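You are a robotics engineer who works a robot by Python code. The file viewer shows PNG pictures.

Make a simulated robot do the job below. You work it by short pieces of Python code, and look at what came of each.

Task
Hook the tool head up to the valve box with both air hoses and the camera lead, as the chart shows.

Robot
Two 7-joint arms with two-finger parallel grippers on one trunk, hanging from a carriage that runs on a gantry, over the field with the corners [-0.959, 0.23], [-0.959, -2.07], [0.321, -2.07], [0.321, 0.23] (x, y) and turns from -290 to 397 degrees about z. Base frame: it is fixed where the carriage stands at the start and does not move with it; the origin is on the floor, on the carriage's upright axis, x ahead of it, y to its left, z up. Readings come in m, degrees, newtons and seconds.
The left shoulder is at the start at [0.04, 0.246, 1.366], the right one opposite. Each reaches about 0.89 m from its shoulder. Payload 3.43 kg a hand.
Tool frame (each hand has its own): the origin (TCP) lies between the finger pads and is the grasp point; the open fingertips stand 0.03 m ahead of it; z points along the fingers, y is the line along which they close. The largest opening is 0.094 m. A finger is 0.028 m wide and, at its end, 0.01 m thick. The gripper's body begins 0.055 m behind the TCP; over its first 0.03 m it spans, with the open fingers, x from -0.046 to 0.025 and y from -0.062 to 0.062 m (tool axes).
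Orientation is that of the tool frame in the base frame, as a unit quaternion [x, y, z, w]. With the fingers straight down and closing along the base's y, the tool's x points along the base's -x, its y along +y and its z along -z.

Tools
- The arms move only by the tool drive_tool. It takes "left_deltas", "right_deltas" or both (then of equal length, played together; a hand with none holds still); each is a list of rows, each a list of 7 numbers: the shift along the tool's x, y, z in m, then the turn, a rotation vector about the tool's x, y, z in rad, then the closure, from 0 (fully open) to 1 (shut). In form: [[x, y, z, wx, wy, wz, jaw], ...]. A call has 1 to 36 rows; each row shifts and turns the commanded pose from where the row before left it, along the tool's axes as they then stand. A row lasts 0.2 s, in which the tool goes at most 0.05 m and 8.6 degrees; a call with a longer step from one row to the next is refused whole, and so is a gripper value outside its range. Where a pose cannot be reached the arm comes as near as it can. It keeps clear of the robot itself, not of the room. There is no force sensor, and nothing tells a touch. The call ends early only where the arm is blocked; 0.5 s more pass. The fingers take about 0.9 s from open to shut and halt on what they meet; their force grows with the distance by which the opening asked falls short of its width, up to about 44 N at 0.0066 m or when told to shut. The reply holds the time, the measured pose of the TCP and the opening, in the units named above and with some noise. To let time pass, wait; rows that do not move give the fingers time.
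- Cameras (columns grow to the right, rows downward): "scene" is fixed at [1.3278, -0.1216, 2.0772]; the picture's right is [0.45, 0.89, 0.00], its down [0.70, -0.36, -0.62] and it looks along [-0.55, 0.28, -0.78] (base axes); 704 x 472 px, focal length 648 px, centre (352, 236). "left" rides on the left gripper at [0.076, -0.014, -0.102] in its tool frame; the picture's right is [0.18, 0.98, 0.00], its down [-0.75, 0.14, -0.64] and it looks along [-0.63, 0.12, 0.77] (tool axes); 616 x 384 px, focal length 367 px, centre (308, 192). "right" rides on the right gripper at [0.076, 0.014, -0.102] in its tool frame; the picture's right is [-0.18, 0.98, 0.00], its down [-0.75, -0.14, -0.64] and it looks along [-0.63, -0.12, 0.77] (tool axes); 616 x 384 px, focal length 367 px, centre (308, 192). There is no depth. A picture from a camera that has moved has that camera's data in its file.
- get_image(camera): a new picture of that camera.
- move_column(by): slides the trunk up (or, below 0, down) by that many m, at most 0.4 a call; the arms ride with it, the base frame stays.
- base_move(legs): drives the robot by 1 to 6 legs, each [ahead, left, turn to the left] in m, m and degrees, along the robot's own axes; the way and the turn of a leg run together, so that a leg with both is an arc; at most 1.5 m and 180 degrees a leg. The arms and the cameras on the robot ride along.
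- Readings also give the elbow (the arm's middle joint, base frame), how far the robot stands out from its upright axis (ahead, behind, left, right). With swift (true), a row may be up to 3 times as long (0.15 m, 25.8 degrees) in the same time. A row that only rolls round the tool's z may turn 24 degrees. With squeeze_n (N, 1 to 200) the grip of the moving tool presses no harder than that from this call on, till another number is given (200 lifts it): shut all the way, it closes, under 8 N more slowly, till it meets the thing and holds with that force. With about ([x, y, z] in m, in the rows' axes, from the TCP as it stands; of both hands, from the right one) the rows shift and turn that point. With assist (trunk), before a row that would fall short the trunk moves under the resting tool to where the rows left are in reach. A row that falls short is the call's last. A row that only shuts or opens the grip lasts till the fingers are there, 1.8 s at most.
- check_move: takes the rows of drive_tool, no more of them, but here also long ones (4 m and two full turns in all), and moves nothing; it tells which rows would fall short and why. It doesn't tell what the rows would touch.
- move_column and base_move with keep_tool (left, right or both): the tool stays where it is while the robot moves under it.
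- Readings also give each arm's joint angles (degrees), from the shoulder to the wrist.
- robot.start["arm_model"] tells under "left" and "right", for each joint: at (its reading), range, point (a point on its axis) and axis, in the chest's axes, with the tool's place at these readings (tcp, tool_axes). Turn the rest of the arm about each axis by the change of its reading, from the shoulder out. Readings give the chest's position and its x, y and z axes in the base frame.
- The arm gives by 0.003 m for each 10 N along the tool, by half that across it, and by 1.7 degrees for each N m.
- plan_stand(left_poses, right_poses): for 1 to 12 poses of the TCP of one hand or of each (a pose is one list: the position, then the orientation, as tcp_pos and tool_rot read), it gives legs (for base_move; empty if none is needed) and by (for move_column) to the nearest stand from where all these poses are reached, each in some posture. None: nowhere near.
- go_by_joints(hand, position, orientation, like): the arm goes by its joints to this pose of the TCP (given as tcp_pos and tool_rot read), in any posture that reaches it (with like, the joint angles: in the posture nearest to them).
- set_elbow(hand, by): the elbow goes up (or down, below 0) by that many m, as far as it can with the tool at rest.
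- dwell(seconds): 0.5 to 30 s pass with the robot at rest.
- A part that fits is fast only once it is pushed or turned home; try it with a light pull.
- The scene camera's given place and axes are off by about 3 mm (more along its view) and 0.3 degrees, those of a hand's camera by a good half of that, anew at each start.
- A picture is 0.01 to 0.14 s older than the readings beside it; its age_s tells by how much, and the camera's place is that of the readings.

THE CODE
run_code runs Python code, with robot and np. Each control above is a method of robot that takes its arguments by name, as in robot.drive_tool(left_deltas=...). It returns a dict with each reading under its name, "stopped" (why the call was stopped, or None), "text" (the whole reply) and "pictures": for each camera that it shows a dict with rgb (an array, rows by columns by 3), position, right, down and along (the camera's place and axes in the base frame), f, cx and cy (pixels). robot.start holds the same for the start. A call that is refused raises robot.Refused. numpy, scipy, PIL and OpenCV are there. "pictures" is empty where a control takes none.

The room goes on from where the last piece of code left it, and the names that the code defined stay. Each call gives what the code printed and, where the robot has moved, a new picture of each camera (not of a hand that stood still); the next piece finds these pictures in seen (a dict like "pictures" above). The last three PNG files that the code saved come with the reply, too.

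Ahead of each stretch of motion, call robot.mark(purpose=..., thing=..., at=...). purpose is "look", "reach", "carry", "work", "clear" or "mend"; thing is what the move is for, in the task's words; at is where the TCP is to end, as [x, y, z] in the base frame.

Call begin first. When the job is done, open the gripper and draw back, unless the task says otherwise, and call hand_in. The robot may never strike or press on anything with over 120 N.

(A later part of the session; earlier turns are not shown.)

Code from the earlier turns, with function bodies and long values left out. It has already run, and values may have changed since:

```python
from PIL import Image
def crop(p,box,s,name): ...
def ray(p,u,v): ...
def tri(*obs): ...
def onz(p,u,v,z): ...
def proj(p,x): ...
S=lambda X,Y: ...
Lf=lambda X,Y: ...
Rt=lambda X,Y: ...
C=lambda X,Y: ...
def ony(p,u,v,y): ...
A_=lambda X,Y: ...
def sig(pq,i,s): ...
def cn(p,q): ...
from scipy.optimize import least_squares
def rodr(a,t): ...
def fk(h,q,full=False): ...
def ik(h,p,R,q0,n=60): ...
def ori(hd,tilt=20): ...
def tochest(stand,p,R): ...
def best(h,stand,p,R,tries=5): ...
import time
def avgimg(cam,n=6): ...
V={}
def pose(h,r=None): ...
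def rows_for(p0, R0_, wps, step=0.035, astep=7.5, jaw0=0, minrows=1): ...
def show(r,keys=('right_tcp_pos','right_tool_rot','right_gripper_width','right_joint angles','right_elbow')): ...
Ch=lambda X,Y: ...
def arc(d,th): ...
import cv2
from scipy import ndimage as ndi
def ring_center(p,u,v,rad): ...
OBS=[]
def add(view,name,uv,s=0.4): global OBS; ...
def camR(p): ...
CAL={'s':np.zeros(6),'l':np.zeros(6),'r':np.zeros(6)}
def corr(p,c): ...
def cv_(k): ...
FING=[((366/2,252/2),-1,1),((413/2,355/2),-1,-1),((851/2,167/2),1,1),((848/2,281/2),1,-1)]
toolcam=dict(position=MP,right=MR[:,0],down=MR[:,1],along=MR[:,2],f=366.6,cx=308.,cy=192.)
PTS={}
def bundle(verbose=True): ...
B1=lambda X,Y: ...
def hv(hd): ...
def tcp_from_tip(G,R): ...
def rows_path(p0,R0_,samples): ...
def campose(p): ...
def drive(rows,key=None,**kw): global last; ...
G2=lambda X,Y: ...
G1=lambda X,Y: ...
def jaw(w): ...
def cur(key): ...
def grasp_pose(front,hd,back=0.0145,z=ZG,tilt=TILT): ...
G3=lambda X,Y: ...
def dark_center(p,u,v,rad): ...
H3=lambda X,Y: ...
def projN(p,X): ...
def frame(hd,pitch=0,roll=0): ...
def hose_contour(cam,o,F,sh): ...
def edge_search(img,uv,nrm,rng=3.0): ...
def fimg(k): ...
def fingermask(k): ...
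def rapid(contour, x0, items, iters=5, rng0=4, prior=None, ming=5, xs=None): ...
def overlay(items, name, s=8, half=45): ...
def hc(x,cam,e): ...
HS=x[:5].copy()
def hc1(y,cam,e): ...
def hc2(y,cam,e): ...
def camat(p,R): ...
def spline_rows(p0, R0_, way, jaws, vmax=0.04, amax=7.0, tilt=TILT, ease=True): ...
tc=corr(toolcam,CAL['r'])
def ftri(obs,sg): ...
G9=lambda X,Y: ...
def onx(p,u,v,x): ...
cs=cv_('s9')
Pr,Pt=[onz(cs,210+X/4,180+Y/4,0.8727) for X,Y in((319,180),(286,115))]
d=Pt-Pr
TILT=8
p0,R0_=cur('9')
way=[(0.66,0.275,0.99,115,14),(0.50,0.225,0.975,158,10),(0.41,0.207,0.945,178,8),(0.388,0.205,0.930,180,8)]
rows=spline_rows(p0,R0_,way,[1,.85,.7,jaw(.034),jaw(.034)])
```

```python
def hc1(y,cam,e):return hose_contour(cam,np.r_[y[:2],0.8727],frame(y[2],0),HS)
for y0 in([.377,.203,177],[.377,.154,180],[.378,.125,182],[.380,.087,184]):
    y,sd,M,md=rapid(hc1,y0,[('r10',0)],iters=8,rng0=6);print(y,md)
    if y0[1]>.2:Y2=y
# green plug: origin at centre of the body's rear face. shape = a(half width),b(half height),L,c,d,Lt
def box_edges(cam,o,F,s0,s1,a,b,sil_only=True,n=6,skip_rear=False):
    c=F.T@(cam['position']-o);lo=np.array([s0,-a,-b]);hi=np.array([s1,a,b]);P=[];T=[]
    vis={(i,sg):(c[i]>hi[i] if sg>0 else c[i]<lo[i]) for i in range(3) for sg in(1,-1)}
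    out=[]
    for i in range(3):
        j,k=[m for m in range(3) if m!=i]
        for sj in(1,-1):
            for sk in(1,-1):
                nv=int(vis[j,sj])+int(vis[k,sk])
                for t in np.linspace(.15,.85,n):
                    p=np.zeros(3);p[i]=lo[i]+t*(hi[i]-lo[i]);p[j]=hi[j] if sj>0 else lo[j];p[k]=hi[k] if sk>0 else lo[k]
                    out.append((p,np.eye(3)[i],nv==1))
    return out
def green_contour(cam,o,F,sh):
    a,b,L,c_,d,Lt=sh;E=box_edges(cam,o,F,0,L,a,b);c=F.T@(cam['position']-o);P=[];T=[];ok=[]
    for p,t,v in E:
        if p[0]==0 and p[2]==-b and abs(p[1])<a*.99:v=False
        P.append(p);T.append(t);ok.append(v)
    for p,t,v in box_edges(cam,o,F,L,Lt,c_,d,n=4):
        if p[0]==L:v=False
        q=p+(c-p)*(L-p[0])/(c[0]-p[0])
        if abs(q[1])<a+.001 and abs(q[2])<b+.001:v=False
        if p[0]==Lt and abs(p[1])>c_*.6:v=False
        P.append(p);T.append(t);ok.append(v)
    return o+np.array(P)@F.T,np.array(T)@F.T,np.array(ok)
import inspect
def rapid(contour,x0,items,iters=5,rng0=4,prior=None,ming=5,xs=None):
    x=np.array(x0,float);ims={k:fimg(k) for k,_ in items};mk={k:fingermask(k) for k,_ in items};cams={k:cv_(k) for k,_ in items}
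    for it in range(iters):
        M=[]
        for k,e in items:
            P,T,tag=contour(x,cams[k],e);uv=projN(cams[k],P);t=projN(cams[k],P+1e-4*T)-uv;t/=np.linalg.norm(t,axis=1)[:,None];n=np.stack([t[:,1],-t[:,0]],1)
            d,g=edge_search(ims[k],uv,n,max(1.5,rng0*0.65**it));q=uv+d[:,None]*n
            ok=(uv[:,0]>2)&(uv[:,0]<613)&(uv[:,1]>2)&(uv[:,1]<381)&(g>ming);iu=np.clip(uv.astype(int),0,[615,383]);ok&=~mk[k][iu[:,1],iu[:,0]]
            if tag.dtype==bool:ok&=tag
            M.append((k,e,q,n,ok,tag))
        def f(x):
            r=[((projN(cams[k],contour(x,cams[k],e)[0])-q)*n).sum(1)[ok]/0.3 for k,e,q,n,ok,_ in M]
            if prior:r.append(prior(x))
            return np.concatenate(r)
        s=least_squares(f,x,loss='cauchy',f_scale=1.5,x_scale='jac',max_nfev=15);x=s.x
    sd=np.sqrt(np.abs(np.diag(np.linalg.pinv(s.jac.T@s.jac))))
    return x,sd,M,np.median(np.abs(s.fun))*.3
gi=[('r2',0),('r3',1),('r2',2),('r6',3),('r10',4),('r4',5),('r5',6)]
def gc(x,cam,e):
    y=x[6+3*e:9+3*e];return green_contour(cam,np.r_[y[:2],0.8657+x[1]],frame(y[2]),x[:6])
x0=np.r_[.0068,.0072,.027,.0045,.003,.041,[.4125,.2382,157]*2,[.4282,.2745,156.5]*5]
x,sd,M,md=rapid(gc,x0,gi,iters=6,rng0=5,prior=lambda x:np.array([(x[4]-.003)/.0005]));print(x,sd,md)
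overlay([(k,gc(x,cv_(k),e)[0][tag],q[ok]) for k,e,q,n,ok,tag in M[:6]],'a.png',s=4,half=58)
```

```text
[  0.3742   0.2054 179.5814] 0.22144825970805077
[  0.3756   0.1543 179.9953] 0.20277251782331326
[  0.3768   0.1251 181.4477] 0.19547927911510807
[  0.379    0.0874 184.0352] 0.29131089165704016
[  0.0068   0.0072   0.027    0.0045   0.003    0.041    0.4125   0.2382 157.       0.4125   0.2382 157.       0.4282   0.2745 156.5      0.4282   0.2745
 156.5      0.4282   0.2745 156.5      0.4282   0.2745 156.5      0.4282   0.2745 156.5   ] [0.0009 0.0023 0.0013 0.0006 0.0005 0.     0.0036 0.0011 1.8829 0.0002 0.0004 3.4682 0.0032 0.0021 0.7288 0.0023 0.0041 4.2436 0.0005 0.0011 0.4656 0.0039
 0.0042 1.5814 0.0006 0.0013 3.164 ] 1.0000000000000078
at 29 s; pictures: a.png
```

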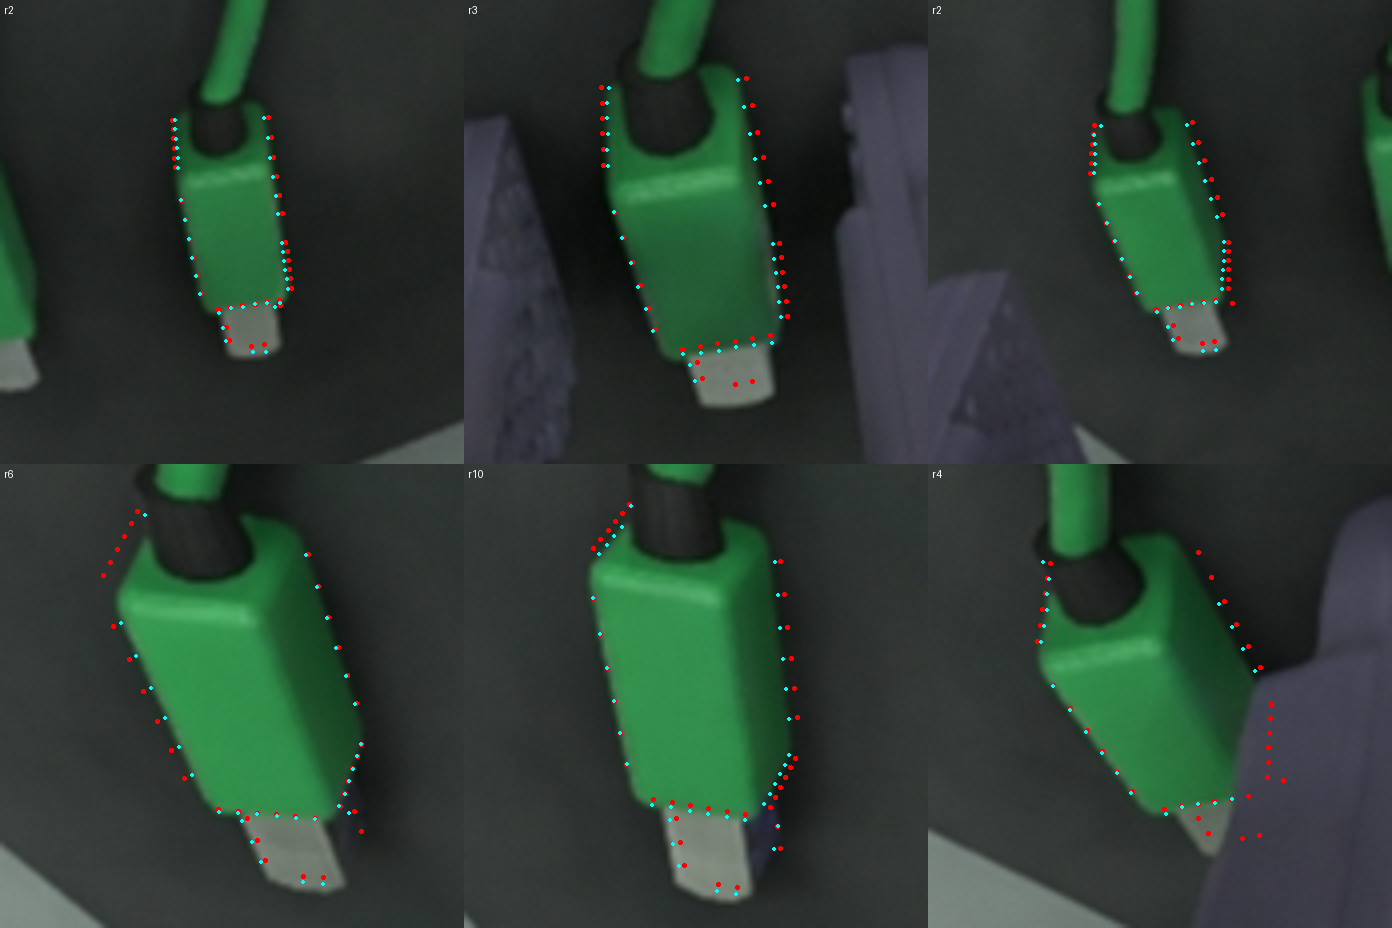

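```python
p0,R0_=cur('10');p0[2]=0.9304
Rg=ori(179.6,TILT);pg=np.array([Y2[0],Y2[1],0.8933])+(0.0045-0.021*np.sin(np.radians(TILT)))*hv(179.6);print(pg)
rows=rows_for(p0,R0_,[(pg+[0.001,0,0.02],Rg,jaw(.029),1),(pg+[0,0,0.006],Rg,jaw(.027),1),(pg+[0,0,0.0015],Rg,jaw(.027),1),(pg,Rg,jaw(.027),1)],jaw0=jaw(.034))
robot.mark(purpose='mend',thing='yellow air hose (grip anew)',at=pg.tolist())
drive(rows,'11')
y,sd,M,md=rapid(hc2,[*Y2[:2],.8727,179.6,0],[('r11',0)],iters=7,rng0=6,prior=lambda y:np.array([y[4]/.5]));print(y,sd,md)
p_,R_=cur('11');F=frame(y[3],y[4]);print(' rear',R_.T@(y[:3]-p_),'tip',R_.T@(y[:3]+HS[4]*F[:,0]-p_),'axis',R_.T@F[:,0])
crop(V['r11'],(220,70,400,230),7,'a.png')
```

```text
[0.3727 0.2054 0.8933]
stopped: None t 29.9
right_tcp_pos=[0.3721, 0.2031, 0.895]
right_tool_rot=[0.997, 0.0, -0.071, 0.0]
right_gripper_width=0.0277
right_joint angles=[74.8, 14.9, -109.0, 90.5, -59.4, -11.6, 65.7]
right_elbow=[0.6548, 0.1161, 1.2731]
campose [0.3724 0.2038 0.8958] hd 179.93 tilt 8.26 roll -0.06
[  0.3759   0.2041   0.8743 179.4389   0.8865] [0.0004 0.0001 0.0006 0.0932 0.3519] 0.20565264043424064
 rear [ 0.0065 -0.0003  0.0207] tip [-0.047  -0.0007  0.0277] axis [-0.9917 -0.0085  0.1283]
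at 30 s; pictures: scene, right, a.png
```

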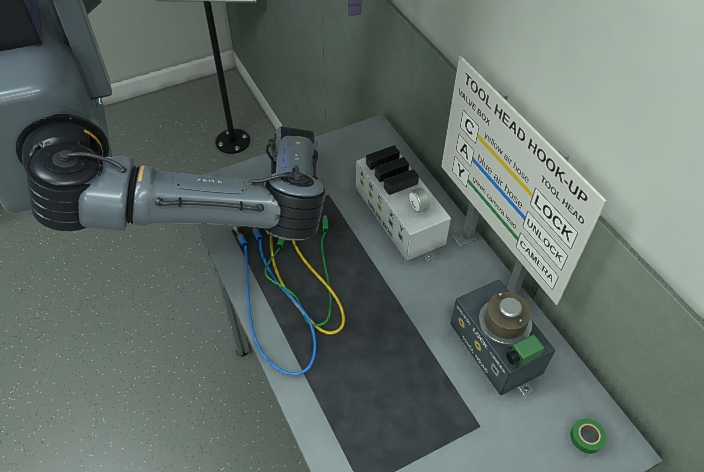

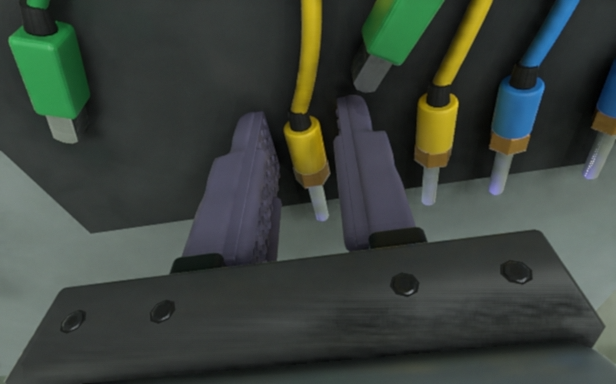

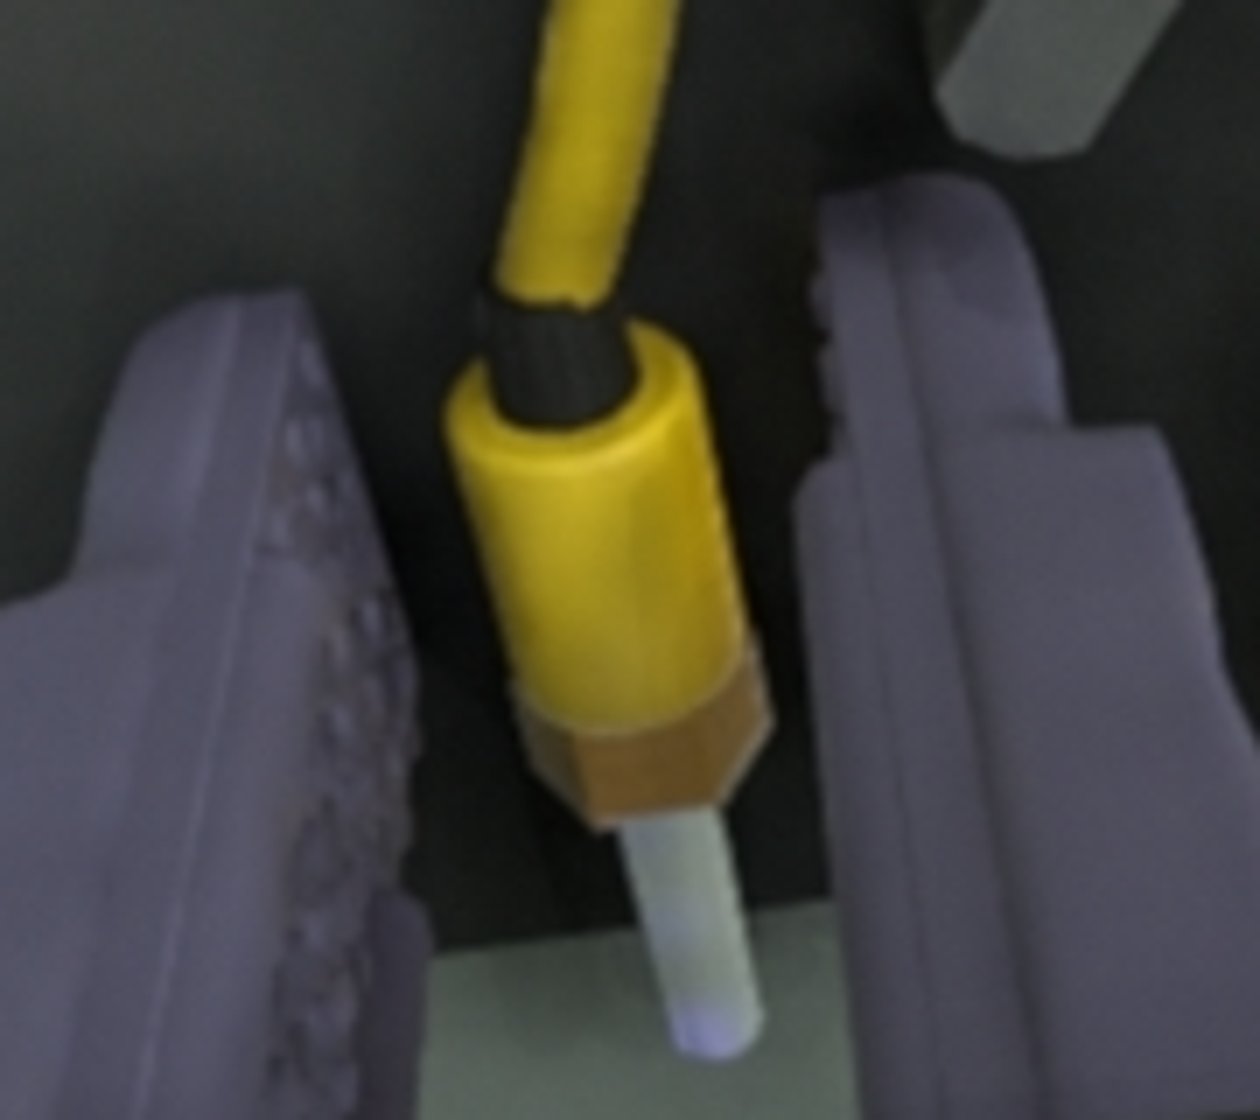

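```python
TILT=6.5
p0,R0_=cur('11')
rows=rows_for(p0,R0_,[(p0+[0.0029,0.0002,0.0019],ori(179.5,TILT),jaw(.022),1)],jaw0=jaw(.027))+[[0,0,0,0,0,0,1]]
robot.mark(purpose='mend',thing='yellow air hose (grip anew)',at=(p0+[.003,0,0]).tolist())
drive(rows,'12')
p0,R0_=cur('12')
rows=rows_for(p0,R0_,[(p0+[0,0.001,0.006],R0_,1,1),(p0+[0,0.003,0.022],R0_,1,2)],jaw0=1)
robot.mark(purpose='carry',thing='yellow air hose to LOCK',at=(p0+[0,.003,.022]).tolist())
drive(rows,'13')
def side(keys,box,s,name):
    ims=[Image.fromarray(V[k]['rgb']).crop(box).resize((int((box[2]-box[0])*s),int((box[3]-box[1])*s)),Image.BICUBIC) for k in keys]
    o=Image.new('RGB',(sum(i.width for i in ims),ims[0].height))
    for i,im in enumerate(ims):o.paste(im,(i*im.width,0))
    o.save(name)
side(['r11','r12','r13'],(265,90,345,230),6,'a.png')
```

```text
stopped: None t 30.7
right_tcp_pos=[0.3744, 0.2063, 0.8954]
right_tool_rot=[0.998, -0.005, -0.055, -0.002]
right_gripper_width=0.0122
right_joint angles=[75.2, 14.1, -109.2, 90.3, -61.1, -12.3, 67.2]
right_elbow=[0.6497, 0.1216, 1.2724]
campose [0.3756 0.2042 0.8959] hd 179.53 tilt 6.39 roll -0.25
stopped: None t 31.7
right_tcp_pos=[0.3756, 0.2074, 0.9163]
right_tool_rot=[0.998, -0.004, -0.055, -0.002]
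right_gripper_width=0.0122
right_joint angles=[77.0, 14.8, -107.6, 92.5, -63.3, -11.4, 68.7]
right_elbow=[0.6564, 0.1201, 1.2854]
campose [0.3764 0.2083 0.9171] hd 179.47 tilt 6.5 roll -0.24
at 32 s; pictures: scene, right, a.png
```

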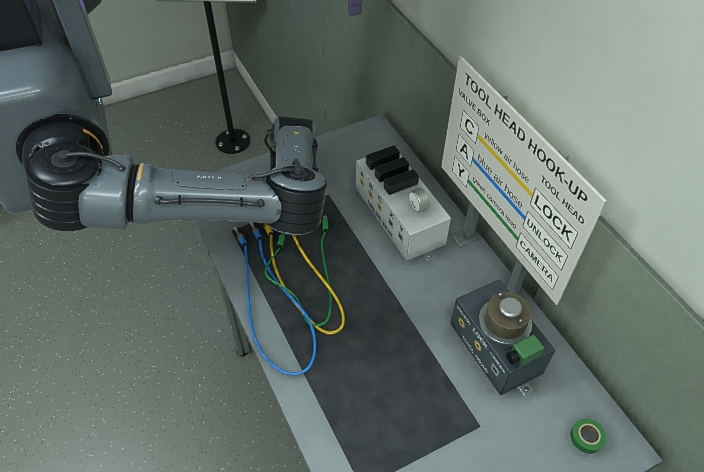

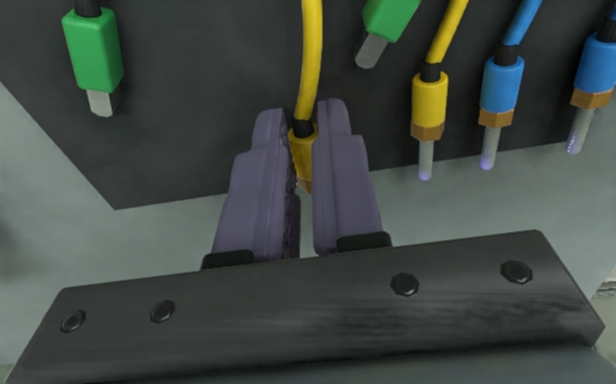

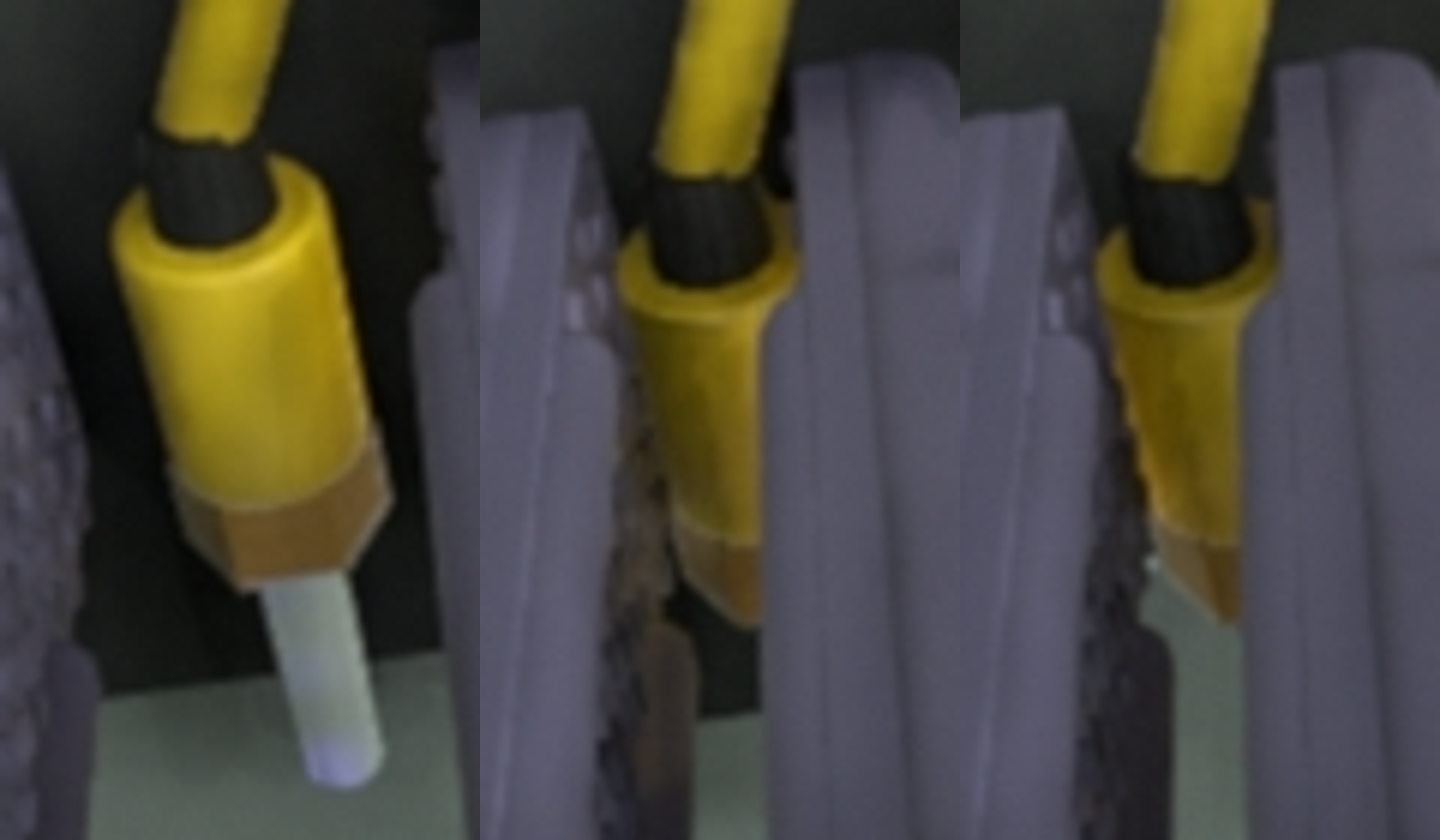

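```python
from scipy.sparse import lil_matrix
DV={}  # per-view pose corrections
def cv_(k):return corr(corr(V[k],DV[k]) if k in DV else V[k],CAL[k[0]])
# hose shape: Rb, Lb(body end), Lh(hex front), Rn, Lt, Rhex
HS=np.array([.0071,.0198,.0258,.0031,.0545,.0080])
def hose_contour(cam,o,F,sh):
    Rb,Lb,Lh,Rn,Lt,Rh=sh;c=F.T@(cam['position']-o);ph=np.arctan2(c[2],c[1]);D=np.hypot(c[1],c[2]);P=[];T=[]
    for r,s0,s1,n in((Rb,0.003,Lb-0.004,6),(Rn,Lh+0.012,Lt-0.002,6)):
        for sg in(1,-1):
            a=ph+sg*np.arccos(r/D);s=np.linspace(s0,s1,n);P.append(np.c_[s,0*s+r*np.cos(a),0*s+r*np.sin(a)]);T.append(np.tile([1.,0,0],(n,1)))
    for s,r,an in((0,Rb,[95,105,115,125,-95,-105,-115,-125]),(Lb,Rb,np.linspace(-50,50,9)),(Lt,Rn,np.linspace(-55,55,7))):
        a=ph+np.radians(an);P.append(np.c_[0*a+s,r*np.cos(a),r*np.sin(a)]);T.append(np.c_[0*a,-np.sin(a),np.cos(a)])
    ok=[True]*sum(len(p) for p in P)
    for i in range(6):
        v0,v1=[np.array([Lh,Rh*np.cos(a),Rh*np.sin(a)]) for a in(i*np.pi/3,(i+1)*np.pi/3)];t=np.array([.2,.5,.8])[:,None]
        P.append(v0+t*(v1-v0));T.append(np.tile((v1-v0)/Rh,(3,1)));ok+=[np.cos((i+.5)*np.pi/3-ph)>.3]*3
    return o+np.vstack(P)@F.T,np.vstack(T)@F.T,np.array(ok)
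def lsq(f,x,xs,**kw):
    s=least_squares(lambda d:f(x+d*xs),np.zeros(len(x)),loss='soft_l1',f_scale=1.2,max_nfev=kw.pop('nf',25),diff_step=None,**kw)
    J=s.jac.toarray() if hasattr(s.jac,'toarray') else s.jac
    return x+s.x*xs,np.sqrt(np.abs(np.diag(np.linalg.pinv(J.T@J))))*xs,s.fun
IMC={}
def imk(k):
    if k not in IMC:IMC[k]=(fimg(k),fingermask(k))
    return IMC[k]
def measure(k,cam,P,T,tag,rng,ming=5):
    im,mk=imk(k);uv=projN(cam,P);t=projN(cam,P+1e-4*T)-uv;t/=np.linalg.norm(t,axis=1)[:,None];n=np.stack([t[:,1],-t[:,0]],1)
    d,g=edge_search(im,uv,n,rng);q=uv+d[:,None]*n
    ok=(uv[:,0]>3)&(uv[:,0]<612)&(uv[:,1]>3)&(uv[:,1]<380)&(g>ming)&(np.abs(d)<rng);iu=np.clip(uv.astype(int),0,[615,383]);ok&=~mk[iu[:,1],iu[:,0]]&tag
    return q,n,ok
def rapid(contour,x0,items,iters=6,rng0=4,prior=None):
    x=np.array(x0,float);cams={k:cv_(k) for k,_ in items};xs=contour.xs
    for it in range(iters):
        M=[]
        for k,e in items:
            P,T,tag=contour(x,cams[k],e);M.append((k,e,*measure(k,cams[k],P,T,tag,max(1.5,rng0*.65**it)),tag))
        def f(x):
            r=[((projN(cams[k],contour(x,cams[k],e)[0])-q)*n).sum(1)[ok]/0.3 for k,e,q,n,ok,_ in M]
            return np.concatenate(r+([prior(x)] if prior else []))
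        x,sd,fun=lsq(f,x,xs,nf=8)
    return x,sd,M,np.median(np.abs(fun))*.3
ZM=0.8657
def hflat(y,cam,e):return hose_contour(cam,np.r_[y[:2],ZM+HS[0]],frame(y[2],0,y[3]),HS)
hflat.xs=np.array([.001,.001,1,5])
GS=np.array([.0064,.0072,.0275,.0048,.0035,.042])
def gflat(y,cam,e):return green_contour(cam,np.r_[y[:2],ZM+GS[1]],frame(y[2]),GS)
gflat.xs=np.array([.001,.001,1])
late=['r6','r7','r8','r10','r11','r12','r13']
EP={'y1a':([.3757,.155,180,0],['r2','r3','r4']),'y1b':([.376,.154,179.7,0],late),'y2a':([.3757,.1945,180,0],['r3','r4','r6','r7']),'y2b':([.375,.2048,179.5,0],['r10','r11']),
 'b2a':([.3768,.1255,182,0],['r2']),'b2b':([.3768,.125,181.5,0],late),'b1':([.379,.0873,184,0],['r6','r7','r8','r10','r13']),
 'g2':([.4282,.2745,156.5],['r2','r4','r5','r6','r10','r11','r12','r13']),'g1a':([.4125,.2382,157],['r2','r3'])}
EDG={};POSE={}
def edges_for(name,k,y0=None,rng0=6):
    fn=gflat if name[0]=='g' else hflat
    y,sd,M,md=rapid(fn,EP[name][0] if y0 is None else y0,[(k,0)],iters=6,rng0=rng0,prior=(lambda y:np.array([y[3]/15])) if name[0]!='g' else None)
    EDG[name,k]=M[0][2:5];return y,md,M[0][4].sum()
for name,(y0,ks) in EP.items():
    ys=[]
    for k in ks:
        y,md,n=edges_for(name,k);ys.append(y);print(name,k,y,round(md,2),n)
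    POSE[name]=np.median(ys,0)
```

```text
y1a r2 [  0.3768   0.1552 179.7797  -1.3808] 0.16 57
y1a r3 [  0.376    0.1553 179.9138   4.5969] 0.2 54
y1a r4 [  0.3771   0.1553 179.9153   4.2183] 0.22 54
y1b r6 [  0.3772   0.154  179.5918  -2.1832] 0.26 38
y1b r7 [  0.3766   0.1545 179.8017   6.994 ] 0.35 41
y1b r8 [  0.3751   0.1548 179.616    3.3504] 0.2 46
y1b r10 [  0.3772   0.1543 179.9734  -8.2862] 0.25 42
y1b r11 [  0.3759   0.1532 179.7339  -4.7707] 0.27 46
y1b r12 [  0.3761   0.1533 179.8824   8.7603] 0.21 45
y1b r13 [  0.3772   0.1552 179.8766  -6.1814] 0.3 46
y2a r3 [  0.3763   0.1945 179.9207  -7.902 ] 0.21 57
y2a r4 [  0.3774   0.1942 179.7174  -7.585 ] 0.29 57
y2a r6 [  0.3768   0.1948 180.6007   0.919 ] 0.26 56
y2a r7 [  0.3761   0.1951 180.5686  -2.6016] 0.3 54
y2b r10 [  0.3758   0.2054 179.6029  -1.3881] 0.51 55
y2b r11 [  0.375    0.2043 179.3388   6.8792] 0.32 49
b2a r2 [  0.3778   0.1262 183.1037   1.1812] 0.17 54
b2b r6 [  0.3781   0.1251 181.3153   2.8987] 0.33 53
b2b r7 [  0.378    0.1259 181.624   -5.3978] 0.37 51
b2b r8 [  0.3766   0.1259 181.666   -0.7713] 0.29 47
b2b r10 [  0.3786   0.1252 181.4377  -4.3606] 0.29 45
b2b r11 [  0.3773   0.1243 181.6909  -9.0942] 0.28 46
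b2b r12 [  0.377    0.1245 181.7449  -7.6337] 0.18 43
b2b r13 [  0.3775   0.1261 181.5341  -9.8235] 0.22 42
b1 r6 [  0.3801   0.0876 184.2579   4.2522] 0.31 48
b1 r7 [  0.3801   0.0881 183.7088  -3.1549] 0.33 38
b1 r8 [  0.3784   0.088  184.0853  -6.8569] 0.3 36
b1 r10 [  0.3806   0.0876 184.1025   9.1432] 0.19 46
b1 r13 [  0.3806   0.0883 183.9249  24.2556] 0.34 35
g2 r2 [  0.4282   0.2746 155.2918] 0.31 34
g2 r4 [  0.4279   0.275  154.8087] 0.42 24
g2 r5 [  0.4294   0.2723 153.3574] 0.53 30
g2 r6 [  0.4276   0.2734 153.8214] 0.55 34
g2 r10 [  0.4281   0.275  156.0122] 0.29 31
g2 r11 [  0.4267   0.2738 153.9305] 0.72 30
g2 r12 [  0.4277   0.2734 155.098 ] 0.34 28
g2 r13 [  0.4284   0.2756 155.5286] 0.16 29
g1a r2 [  0.4126   0.2383 156.7864] 0.23 35
g1a r3 [  0.4118   0.2388 156.4438] 0.27 32
at 32 s; pictures: none, as the robot has not moved
```

```python
add('r10','mFL',(128.3,205.3),.6);add('r11','mFL',(91,232.7),.6);add('r13','mFL',(115,209.7),.6)
OBS=[o for o in OBS if o[1][:2] not in('g1','g2')]
def line_edge(k,a,b,n=8):
    pass
GEOM=[]
def joint(remeasure=(3,2,1.5),verbose=True,nf=10):
    global HS,GS,ZM
    for rg in remeasure:
        names=sorted({o[1] for o in OBS if sum(1 for q in OBS if q[1]==o[1])>1});ob=[o for o in OBS if o[1] in names]
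        ek=[(n,k) for n,(_,ks) in EP.items() for k in ks]
        views=sorted({o[0] for o in ob}|{k for _,k in ek});dviews=[k for k in views if k[0]!='s']
        B={};xs=[];x0=[]
        def blk(name,v,s):
            B[name]=np.arange(len(x0),len(x0)+len(v));x0.extend(v);xs.extend(np.broadcast_to(s,len(v)))
        for c in'slr':blk('cal'+c,CAL[c],1e-3)
        for k in dviews:blk('v'+k,DV.get(k,np.zeros(6)),1e-3)
        for n in names:blk('p'+n,PTS[n] if n in PTS else tri(*[(cv_(o[0]),o[2],o[3]) for o in ob if o[1]==n])[0],1e-3)
        blk('HS',HS,1e-3);blk('GS',GS,1e-3);blk('ZM',[ZM],1e-3);blk('fing',[.013,.027],1e-3)
        for n in EP:blk('e'+n,POSE[n],[1e-3,1e-3,1,5][:len(POSE[n])])
        x0=np.array(x0,float);xs=np.array(xs,float)
        def cam(x,k):return corr(corr(V[k],x[B['v'+k]]) if 'v'+k in B else V[k],x[B['cal'+k[0]]])
        def cont(x,n,c):
            y=x[B['e'+n]];zm_=x[B['ZM']][0]
            if n[0]=='g':sh=x[B['GS']];return green_contour(c,np.r_[y[:2],zm_+sh[1]],frame(y[2]),sh)
            sh=x[B['HS']];return hose_contour(c,np.r_[y[:2],zm_+sh[0]],frame(y[2],0,y[3]),sh)
        terms=[]
        def cb(k):return ['cal'+k[0]]+(['v'+k] if 'v'+k in B else [])
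        for o in ob:terms.append((lambda x,cs,o=o:(proj(cs[o[0]],x[B['p'+o[1]]])-o[2:4])/o[4],cb(o[0])+['p'+o[1]]))
        for n,k in ek:
            q,nr,ok=measure(k,cam(x0,k),*cont(x0,n,cam(x0,k)),rg)
            terms.append((lambda x,cs,n=n,k=k,q=q,nr=nr,ok=ok:((projN(cs[k],cont(x,n,cs[k])[0])-q)*nr).sum(1)[ok]/0.5,cb(k)+['e'+n,'ZM','GS' if n[0]=='g' else 'HS']))
        terms.append((lambda x,cs:x[B['cals']]/[.003,.003,.008,.005,.005,.005],['cals']))
        for c in'lr':terms.append((lambda x,cs,c=c:x[B['cal'+c]]/[.0018,.0018,.003,.003,.003,.003],['cal'+c]))
        for k in dviews:terms.append((lambda x,cs,k=k:x[B['v'+k]]/[.0007,.0007,.0007,.001,.001,.001],['v'+k]))
        for n in EP:
            if n[0]!='g':terms.append((lambda x,cs,n=n:x[B['e'+n]][3:]/10,['e'+n]))
        terms.append((lambda x,cs:(x[B['GS']][4:5]-.0035)/.0007,['GS']))
        terms.append((lambda x,cs:np.concatenate([(proj(corr(toolcam,x[B['calr']]),[sx*x[B['fing'][0]],sy*0.0475,x[B['fing'][1]]])-uv) for uv,sy,sx in FING])/1.0,['calr','fing']))
        for fn,pn_ in GEOM:terms.append((lambda x,cs,fn=fn,pn_=pn_:np.atleast_1d(fn(*[x[B['p'+n]] for n in pn_])),['p'+n for n in pn_]))
        def f(x,split=False):
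            cs={k:cam(x,k) for k in views};r=[t(x,cs) for t,_ in terms];return r if split else np.concatenate(r)
        r=f(x0,True);Sp=lil_matrix((sum(map(len,r)),len(x0)),dtype=int);i=0
        for ri,(_,bl) in zip(r,terms):
            if len(ri):
                for b in bl:Sp[i:i+len(ri),B[b][0]:B[b][-1]+1]=1
            i+=len(ri)
        from scipy.optimize._numdiff import approx_derivative,group_columns
        grp=group_columns(Sp.tocsc());x=x0.copy()
        for it in range(4):
            r0=f(x);J=approx_derivative(lambda d:f(x+d*xs),np.zeros(len(x)),method='2-point',abs_step=1e-4,f0=r0,sparsity=(Sp.tocsc(),grp)).toarray()
            w=1/np.sqrt(1+(r0/1.5)**2);H=J.T@(J*w[:,None]);x=x-np.linalg.solve(H+1e-6*np.eye(len(x)),J.T@(w*r0))*xs
        sd=np.sqrt(np.diag(np.linalg.inv(H+1e-6*np.eye(len(x)))))*xs
        for c in'slr':CAL[c]=x[B['cal'+c]]
        for k in dviews:DV[k]=x[B['v'+k]]
        for n in names:PTS[n]=x[B['p'+n]]
        for n in EP:POSE[n]=x[B['e'+n]]
        HS,GS,ZM=x[B['HS']],x[B['GS']],x[B['ZM']][0]
    r=f(x,True)
    if verbose:
        for b in ['calr','HS','GS','ZM','fing']:print(b,(x[B[b]]*1e3).round(2),(sd[B[b]]*1e3).round(2))
        for n in names:
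            if n[0].isupper() or verbose>1:print(n,(PTS[n]*1e3).round(2),(sd[B['p'+n]]*1e3).round(2))
        print('edge rms px',np.sqrt(np.mean(np.concatenate(r[len(ob):len(ob)+len(ek)])**2))*.5,'pt outliers',[(o[0],o[1],(ri*o[4]).round(1).tolist()) for o,ri in zip(ob,r) if np.abs(ri).max()>2.2])
        print('view sd',np.std([DV[k] for k in dviews],0)*1e3)
GEOM=[(lambda a,b:(a[2]-b[2])/.0002,['mFL','mFR'])]
for n in['B','C','X','Y']:GEOM.append((lambda a,b:(a[2]-b[2])/.0001,['A',n]))
for n in['LOCK','CAM']:GEOM.append((lambda a,b:(a[2]-b[2])/.0001,['UN',n]))
GEOM+=[(lambda a,b,c:(a+c-2*b)[:2]/.0001,['A','B','C']),(lambda a,b,c:(a+c-2*b)[:2]/.0002,['UN','LOCK','CAM'])]
t0=time.time();joint(verbose=2);print(time.time()-t0)
```

```text
calr [ 1.07  0.76 -0.39  4.22  0.57  3.36] [0.3  0.98 1.02 1.41 1.37 1.23]
HS [ 7.09 19.23 26.82  3.19 55.89  7.96] [0.04 0.11 0.16 0.02 0.3  0.08]
GS [ 6.35  7.03 26.58  4.46  4.64 40.81] [0.04 0.06 0.14 0.12 0.21 0.31]
ZM [865.53] [1.4]
fing [12.81 27.13] [0.25 1.53]
A [366.48 404.64 916.67] [0.67 0.88 1.4 ]
B [411.38 404.46 916.66] [0.58 0.84 1.4 ]
C [456.27 404.29 916.67] [0.56 0.88 1.4 ]
CAM [930.63 403.33 915.9 ] [1.15 1.23 1.6 ]
LOCK [870.77 403.35 915.91] [0.93 1.15 1.6 ]
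UN [810.85 403.38 915.91] [0.82 1.12 1.6 ]
X [511.01 403.61 916.67] [1.   1.19 1.41]
Y [555.88 403.54 916.67] [1.02 1.19 1.41]
hBL [777.29 405.09 864.24] [1.11 1.39 2.23]
hBR [963.38 404.91 862.36] [1.48 1.44 1.94]
hTL [778.25 405.33 958.53] [1.08 1.34 1.97]
hTR [963.86 405.66 958.09] [1.4  1.34 1.65]
mFL [321.99 334.18 863.52] [0.87 0.77 1.46]
mFR [999.64 331.6  863.5 ] [1.56 1.4  1.48]
vBL [333.7  404.26 865.51] [1.15 1.81 3.07]
vBR [589.19 404.72 865.53] [0.97 1.35 2.15]
vTL [331.67 407.69 958.88] [1.03 1.74 2.61]
vTR [590.31 406.32 957.69] [1.04 1.35 2.04]
edge rms px 0.3689004396501975 pt outliers [('r7', 'mFL', [1.5, 0.7])]
view sd [0.6041 0.449  0.4764 1.1389 1.7823 1.6815]
24.746203660964966
at 32 s; pictures: none, as the robot has not moved
```

```python
def toolpose(k):
    c=corr(V[k],DV[k]) if k in DV else V[k];return campose(c)
def inhand(k,y0,green=False):
    fn=gflat if green else hflat
    y,sd,M,md=rapid(fn,y0,[(k,0)],iters=6,rng0=4,prior=lambda y:np.r_[(y[2]-y0[2])/.25,[] if green else y[3]/10])
    p_,R_=toolpose(k);F=frame(y[2]);o=np.r_[y[:2],ZM+(GS[1] if green else HS[0])];Lt=GS[5] if green else HS[4]
    print(k,y,'sd',sd,'md',round(md,2),M[0][4].sum(),'\n rear',R_.T@(o-p_),'tip',R_.T@(o+Lt*F[:,0]-p_),'axis',R_.T@F[:,0],'tcp',p_,'tilt',np.degrees(np.arcsin(-R_[2,0])))
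    return R_.T@(o-p_),R_.T@F,(k,fn(y,cv_(k),0)[0][M[0][5]],M[0][2][M[0][4]])
print(POSE['y2b'])
a=inhand('r11',POSE['y2b']);b=inhand('r12',POSE['y2b']);overlay([a[2],b[2]],'a.png',s=6,half=58)
def shift(k1,k2,box):
    A=cv2.GaussianBlur(V[k1]['rgb'].astype(np.float32),(0,0),.6);Bm=cv2.GaussianBlur(V[k2]['rgb'].astype(np.float32),(0,0),.6)
    yy,xx=np.mgrid[box[1]:box[3],box[0]:box[2]]
    def f(d):
        a=A[yy,xx].reshape(-1,3);b=np.stack([ndi.map_coordinates(Bm[...,c],[yy+d[1],xx+d[0]],order=1) for c in range(3)],-1).reshape(-1,3)
        a=a-a.mean(0);b=b-b.mean(0);return (a/a.std()-b/b.std()).ravel()
    return least_squares(f,[.2,.2],diff_step=None,x_scale=1,method='lm').x.round(2)
print(shift('r12','r13',(290,126,312,146)),shift('r12','r13',(302,174,310,196)))
```

```text
[  0.3758   0.205  179.2667  -1.437 ]
r11 [  0.3758   0.2049 179.2268  -1.828 ] sd [0.0001 0.     0.0724 2.3757] md 0.16 57 
 rear [ 0.0062 -0.0004  0.022 ] tip [-0.0491 -0.0011  0.03  ] axis [-0.9897 -0.0128  0.1427] tcp [0.3728 0.2045 0.8953] tilt 8.204672315741723
r12 [  0.3753   0.2049 178.5395  -3.0151] sd [0.0001 0.0001 0.595  4.2003] md 0.32 14 
 rear [0.0022 0.0002 0.0234] tip [-0.0533 -0.0007  0.0295] axis [-0.9937 -0.016   0.1108] tcp [0.3757 0.205  0.8961] tilt 6.355704456951863
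[0.11 0.  ] [-5.64 -2.64]
at 32 s; pictures: a.png
```

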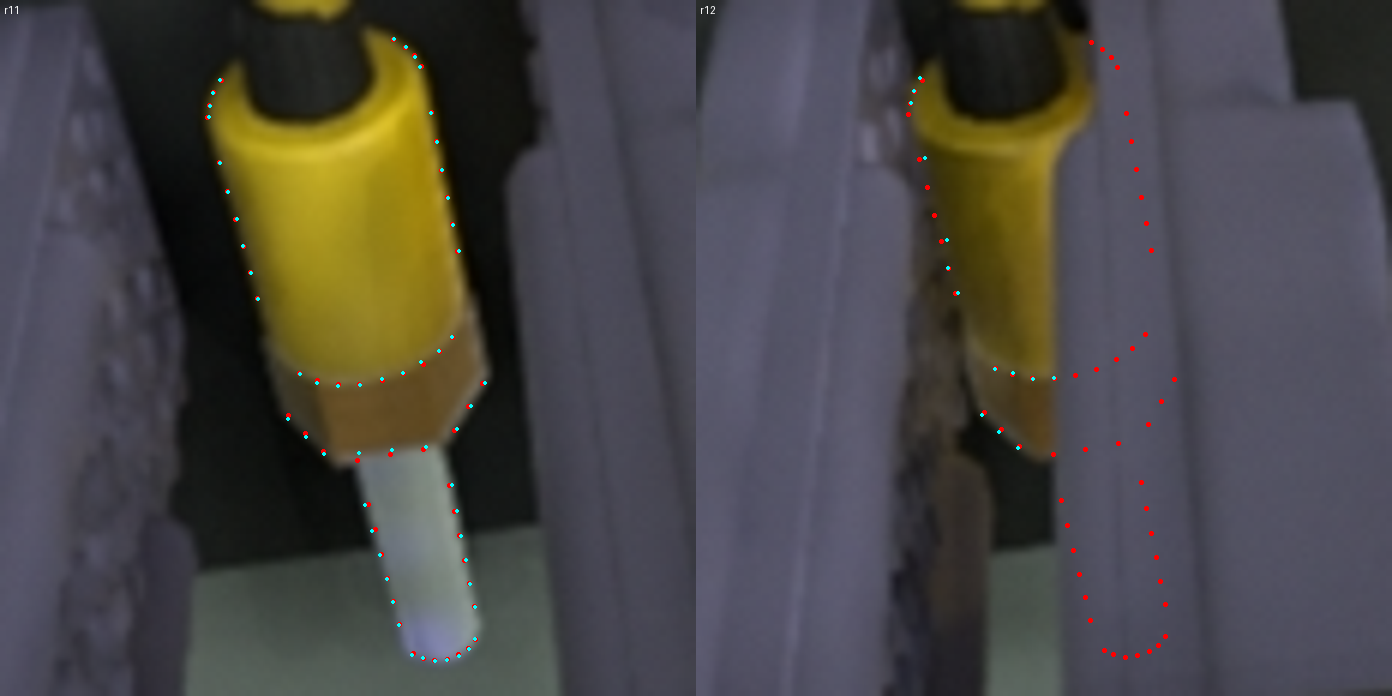

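```python
TIP=np.array([-0.0533,0.0,0.0295]);TILT=6.4
def tcp_for(tipw,hd=90,tilt=None,tip=None):
    R=ori(hd,TILT if tilt is None else tilt);return np.array(tipw)-R@(TIP if tip is None else tip),R
pe,Re=tcp_for(PTS['LOCK']-[0,0.012,0]);print(pe)
c=camat(pe,Re);print([proj(c,PTS[n]).round() for n in('UN','LOCK','CAM')])
p0,R0_=toolpose('r13')
way=[(0.395,0.225,0.975,172),(0.50,0.255,1.025,145),(0.66,0.28,1.02,112),(0.79,0.30,0.975,94),(0.858,0.318,0.946,90),(*pe,90)]
rows=spline_rows(p0,R0_,way,[1]*7,tilt=TILT,vmax=0.036);print(len(rows),robot.check_move(right_deltas=rows)['text'])
robot.mark(purpose='carry',thing='yellow air hose to LOCK',at=pe.tolist())
drive(rows,'14')
crop(V['r14'],(100,60,540,300),3.2,'a.png');crop(V['s14'],(210,180,520,440),4,'b.png');side(['r13','r14'],(265,90,345,260),6,'c.png')
print(shift('r13','r14',(290,126,312,146)))
```

```text
[0.8708 0.3351 0.9393]
[array([446., 221.]), array([329., 236.]), array([221., 251.])]
21 every row is in reach
stopped: None t 36.5
right_tcp_pos=[0.8711, 0.3333, 0.9404]
right_tool_rot=[-0.704, 0.708, 0.037, 0.039]
right_gripper_width=0.0122
right_joint angles=[79.2, 41.1, -106.2, 42.5, -61.5, 11.3, 88.5]
right_elbow=[0.7891, 0.0465, 1.3035]
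campose [0.8701 0.3349 0.9407] hd 89.69 tilt 6.33 roll -0.25
[1.42 0.17]
at 37 s; pictures: scene, right, a.png, b.png, c.png
```

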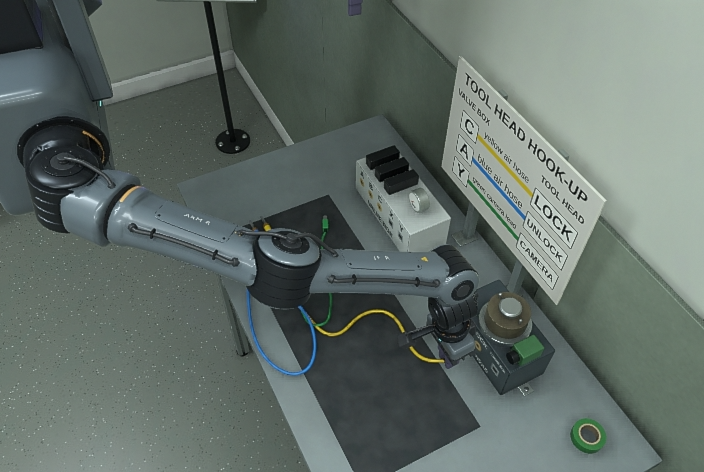

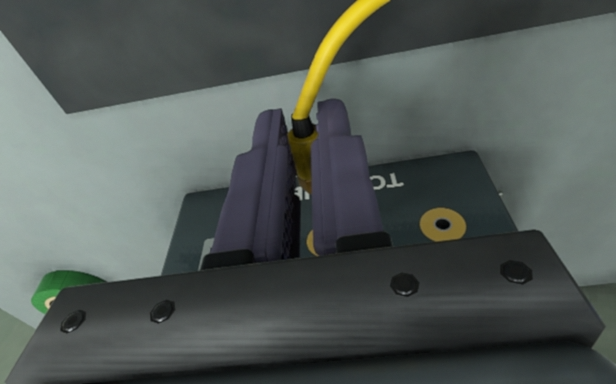

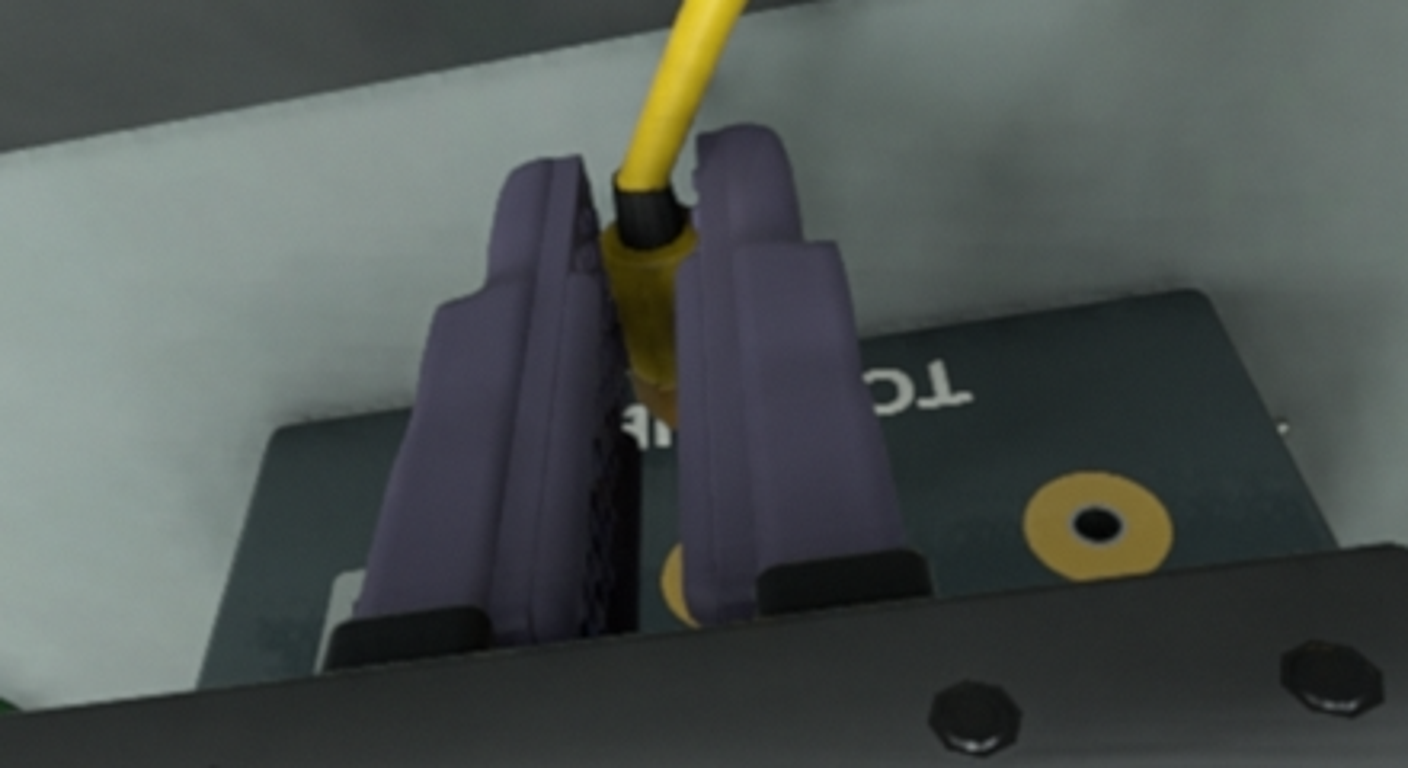

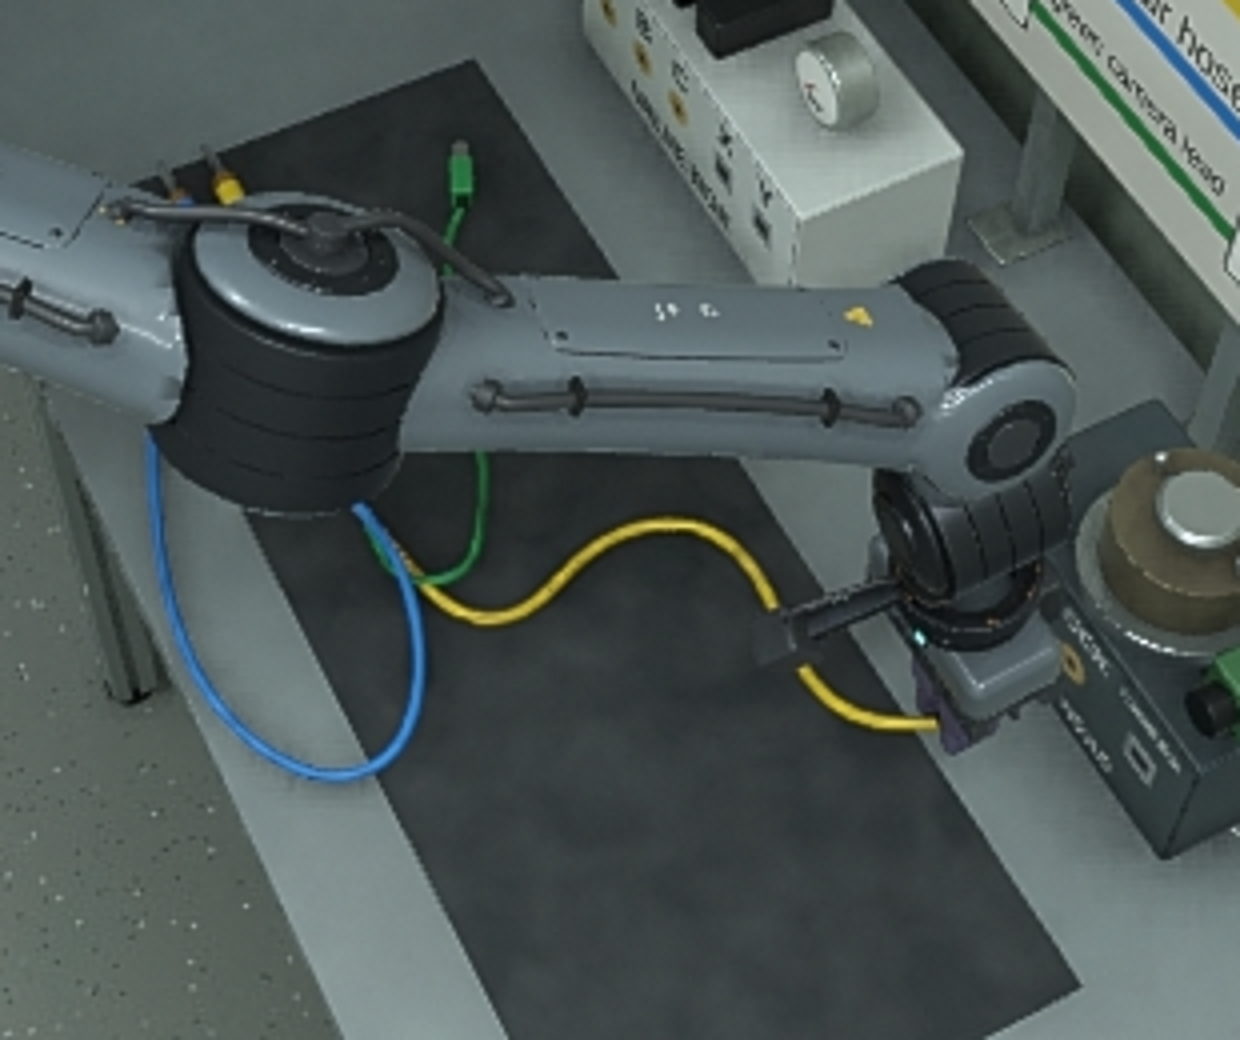

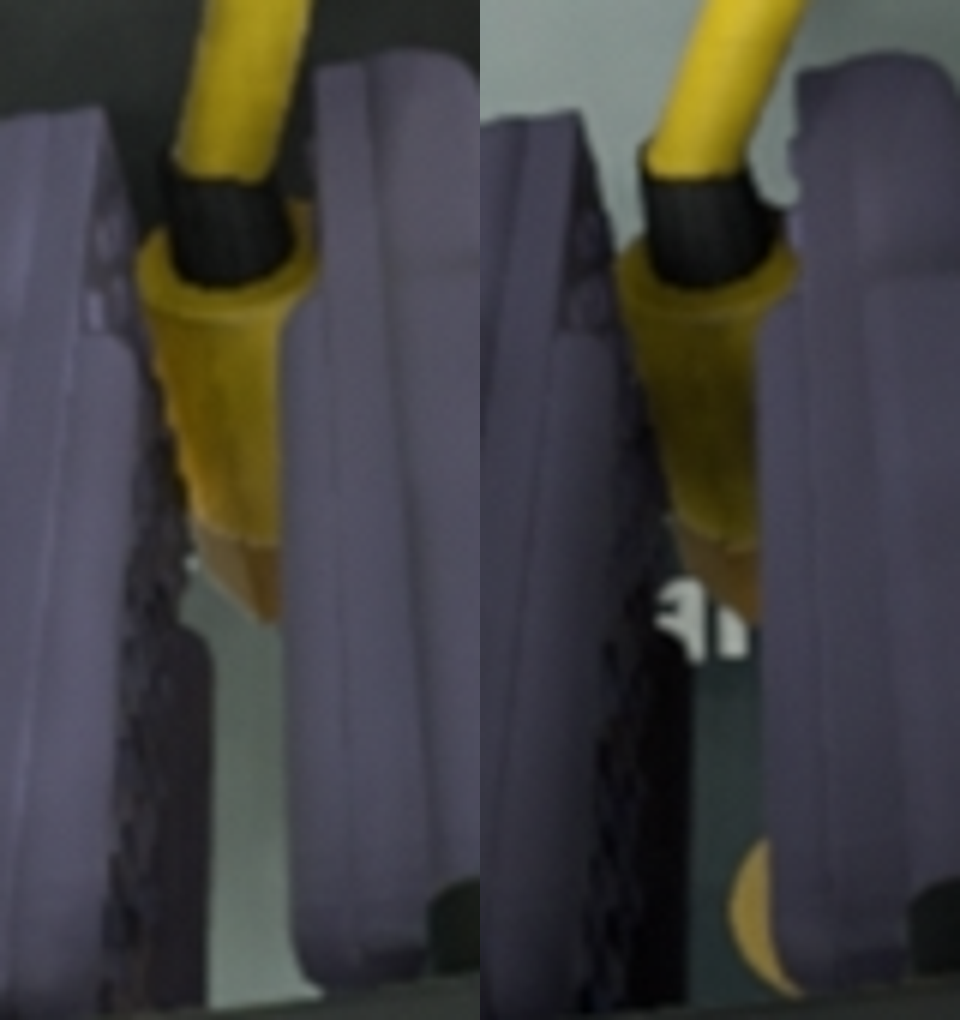

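```python
PS=np.array([.011,.0032,.0105,.0105,.0056,.0045])  # ring r, dark r, plate half w,h, slot half w,h
def sock_contour(name,P,ps):
    if name in('X','Y','CAM'):
        Q=[];T=[]
        for a,b in(ps[2:4],ps[4:6]):
            for t in np.linspace(-.6,.6,4):
                for sg in(1,-1):Q+=[[t*a,0,sg*b],[sg*a,0,t*b]];T+=[[1,0,0],[0,0,1]]
        Q=np.array(Q,float);T=np.array(T,float)
    else:
        a=np.r_[np.arange(36)*np.pi/18,np.arange(12)*np.pi/6];r=np.r_[[ps[0]]*36,[ps[1]]*12]
        Q=np.c_[r*np.cos(a),0*a,r*np.sin(a)];T=np.c_[-np.sin(a),0*a,np.cos(a)]
    return P+Q,T,np.ones(len(Q),bool)
def sockfit(k,name,rng0=5):
    fn=lambda y,cam,e:sock_contour(name,np.array([y[0],PTS[name][1],y[1]]),np.r_[y[2:4],PS[2:]] if name not in('X','Y','CAM') else np.r_[PS[:2],y[2:]])
    y0=np.r_[PTS[name][[0,2]],PS[:2] if name not in('X','Y','CAM') else PS[2:]];fn.xs=np.full(len(y0),1e-3)
    y,sd,M,md=rapid(fn,y0,[(k,0)],iters=7,rng0=rng0);return y,md,(k,fn(y,0,0)[0],M[0][2][M[0][4]])
ov=[]
for k,n in[('r14','UN'),('r9','LOCK'),('r9','CAM'),('r2','C'),('r2','B'),('r3','C')]:
    y,md,o=sockfit(k,n);print(k,n,(y*1e3).round(2),round(md,2));ov.append(o)
overlay(ov,'a.png',s=7,half=33)
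```

```text
r14 UN [812.83 918.73  10.97   3.3 ] 0.11
r9 LOCK [870.71 916.05  11.22   3.15] 0.1
r9 CAM [930.45 915.78  11.21  11.22   6.2    4.18] 0.1
r2 C [456.39 916.83  10.96   3.28] 0.1
r2 B [411.45 916.77  10.99   3.17] 0.08
numpy/_core/fromnumeric.py:3860: RuntimeWarning: Mean of empty slice.
  return _methods._mean(a, axis=axis, dtype=dtype,
numpy/_core/_methods.py:144: RuntimeWarning: invalid value encountered in scalar divide
  ret = ret.dtype.type(ret / rcount)
r3 C [456.27 916.67  11.     3.2 ] nan
at 37 s; pictures: a.png
```

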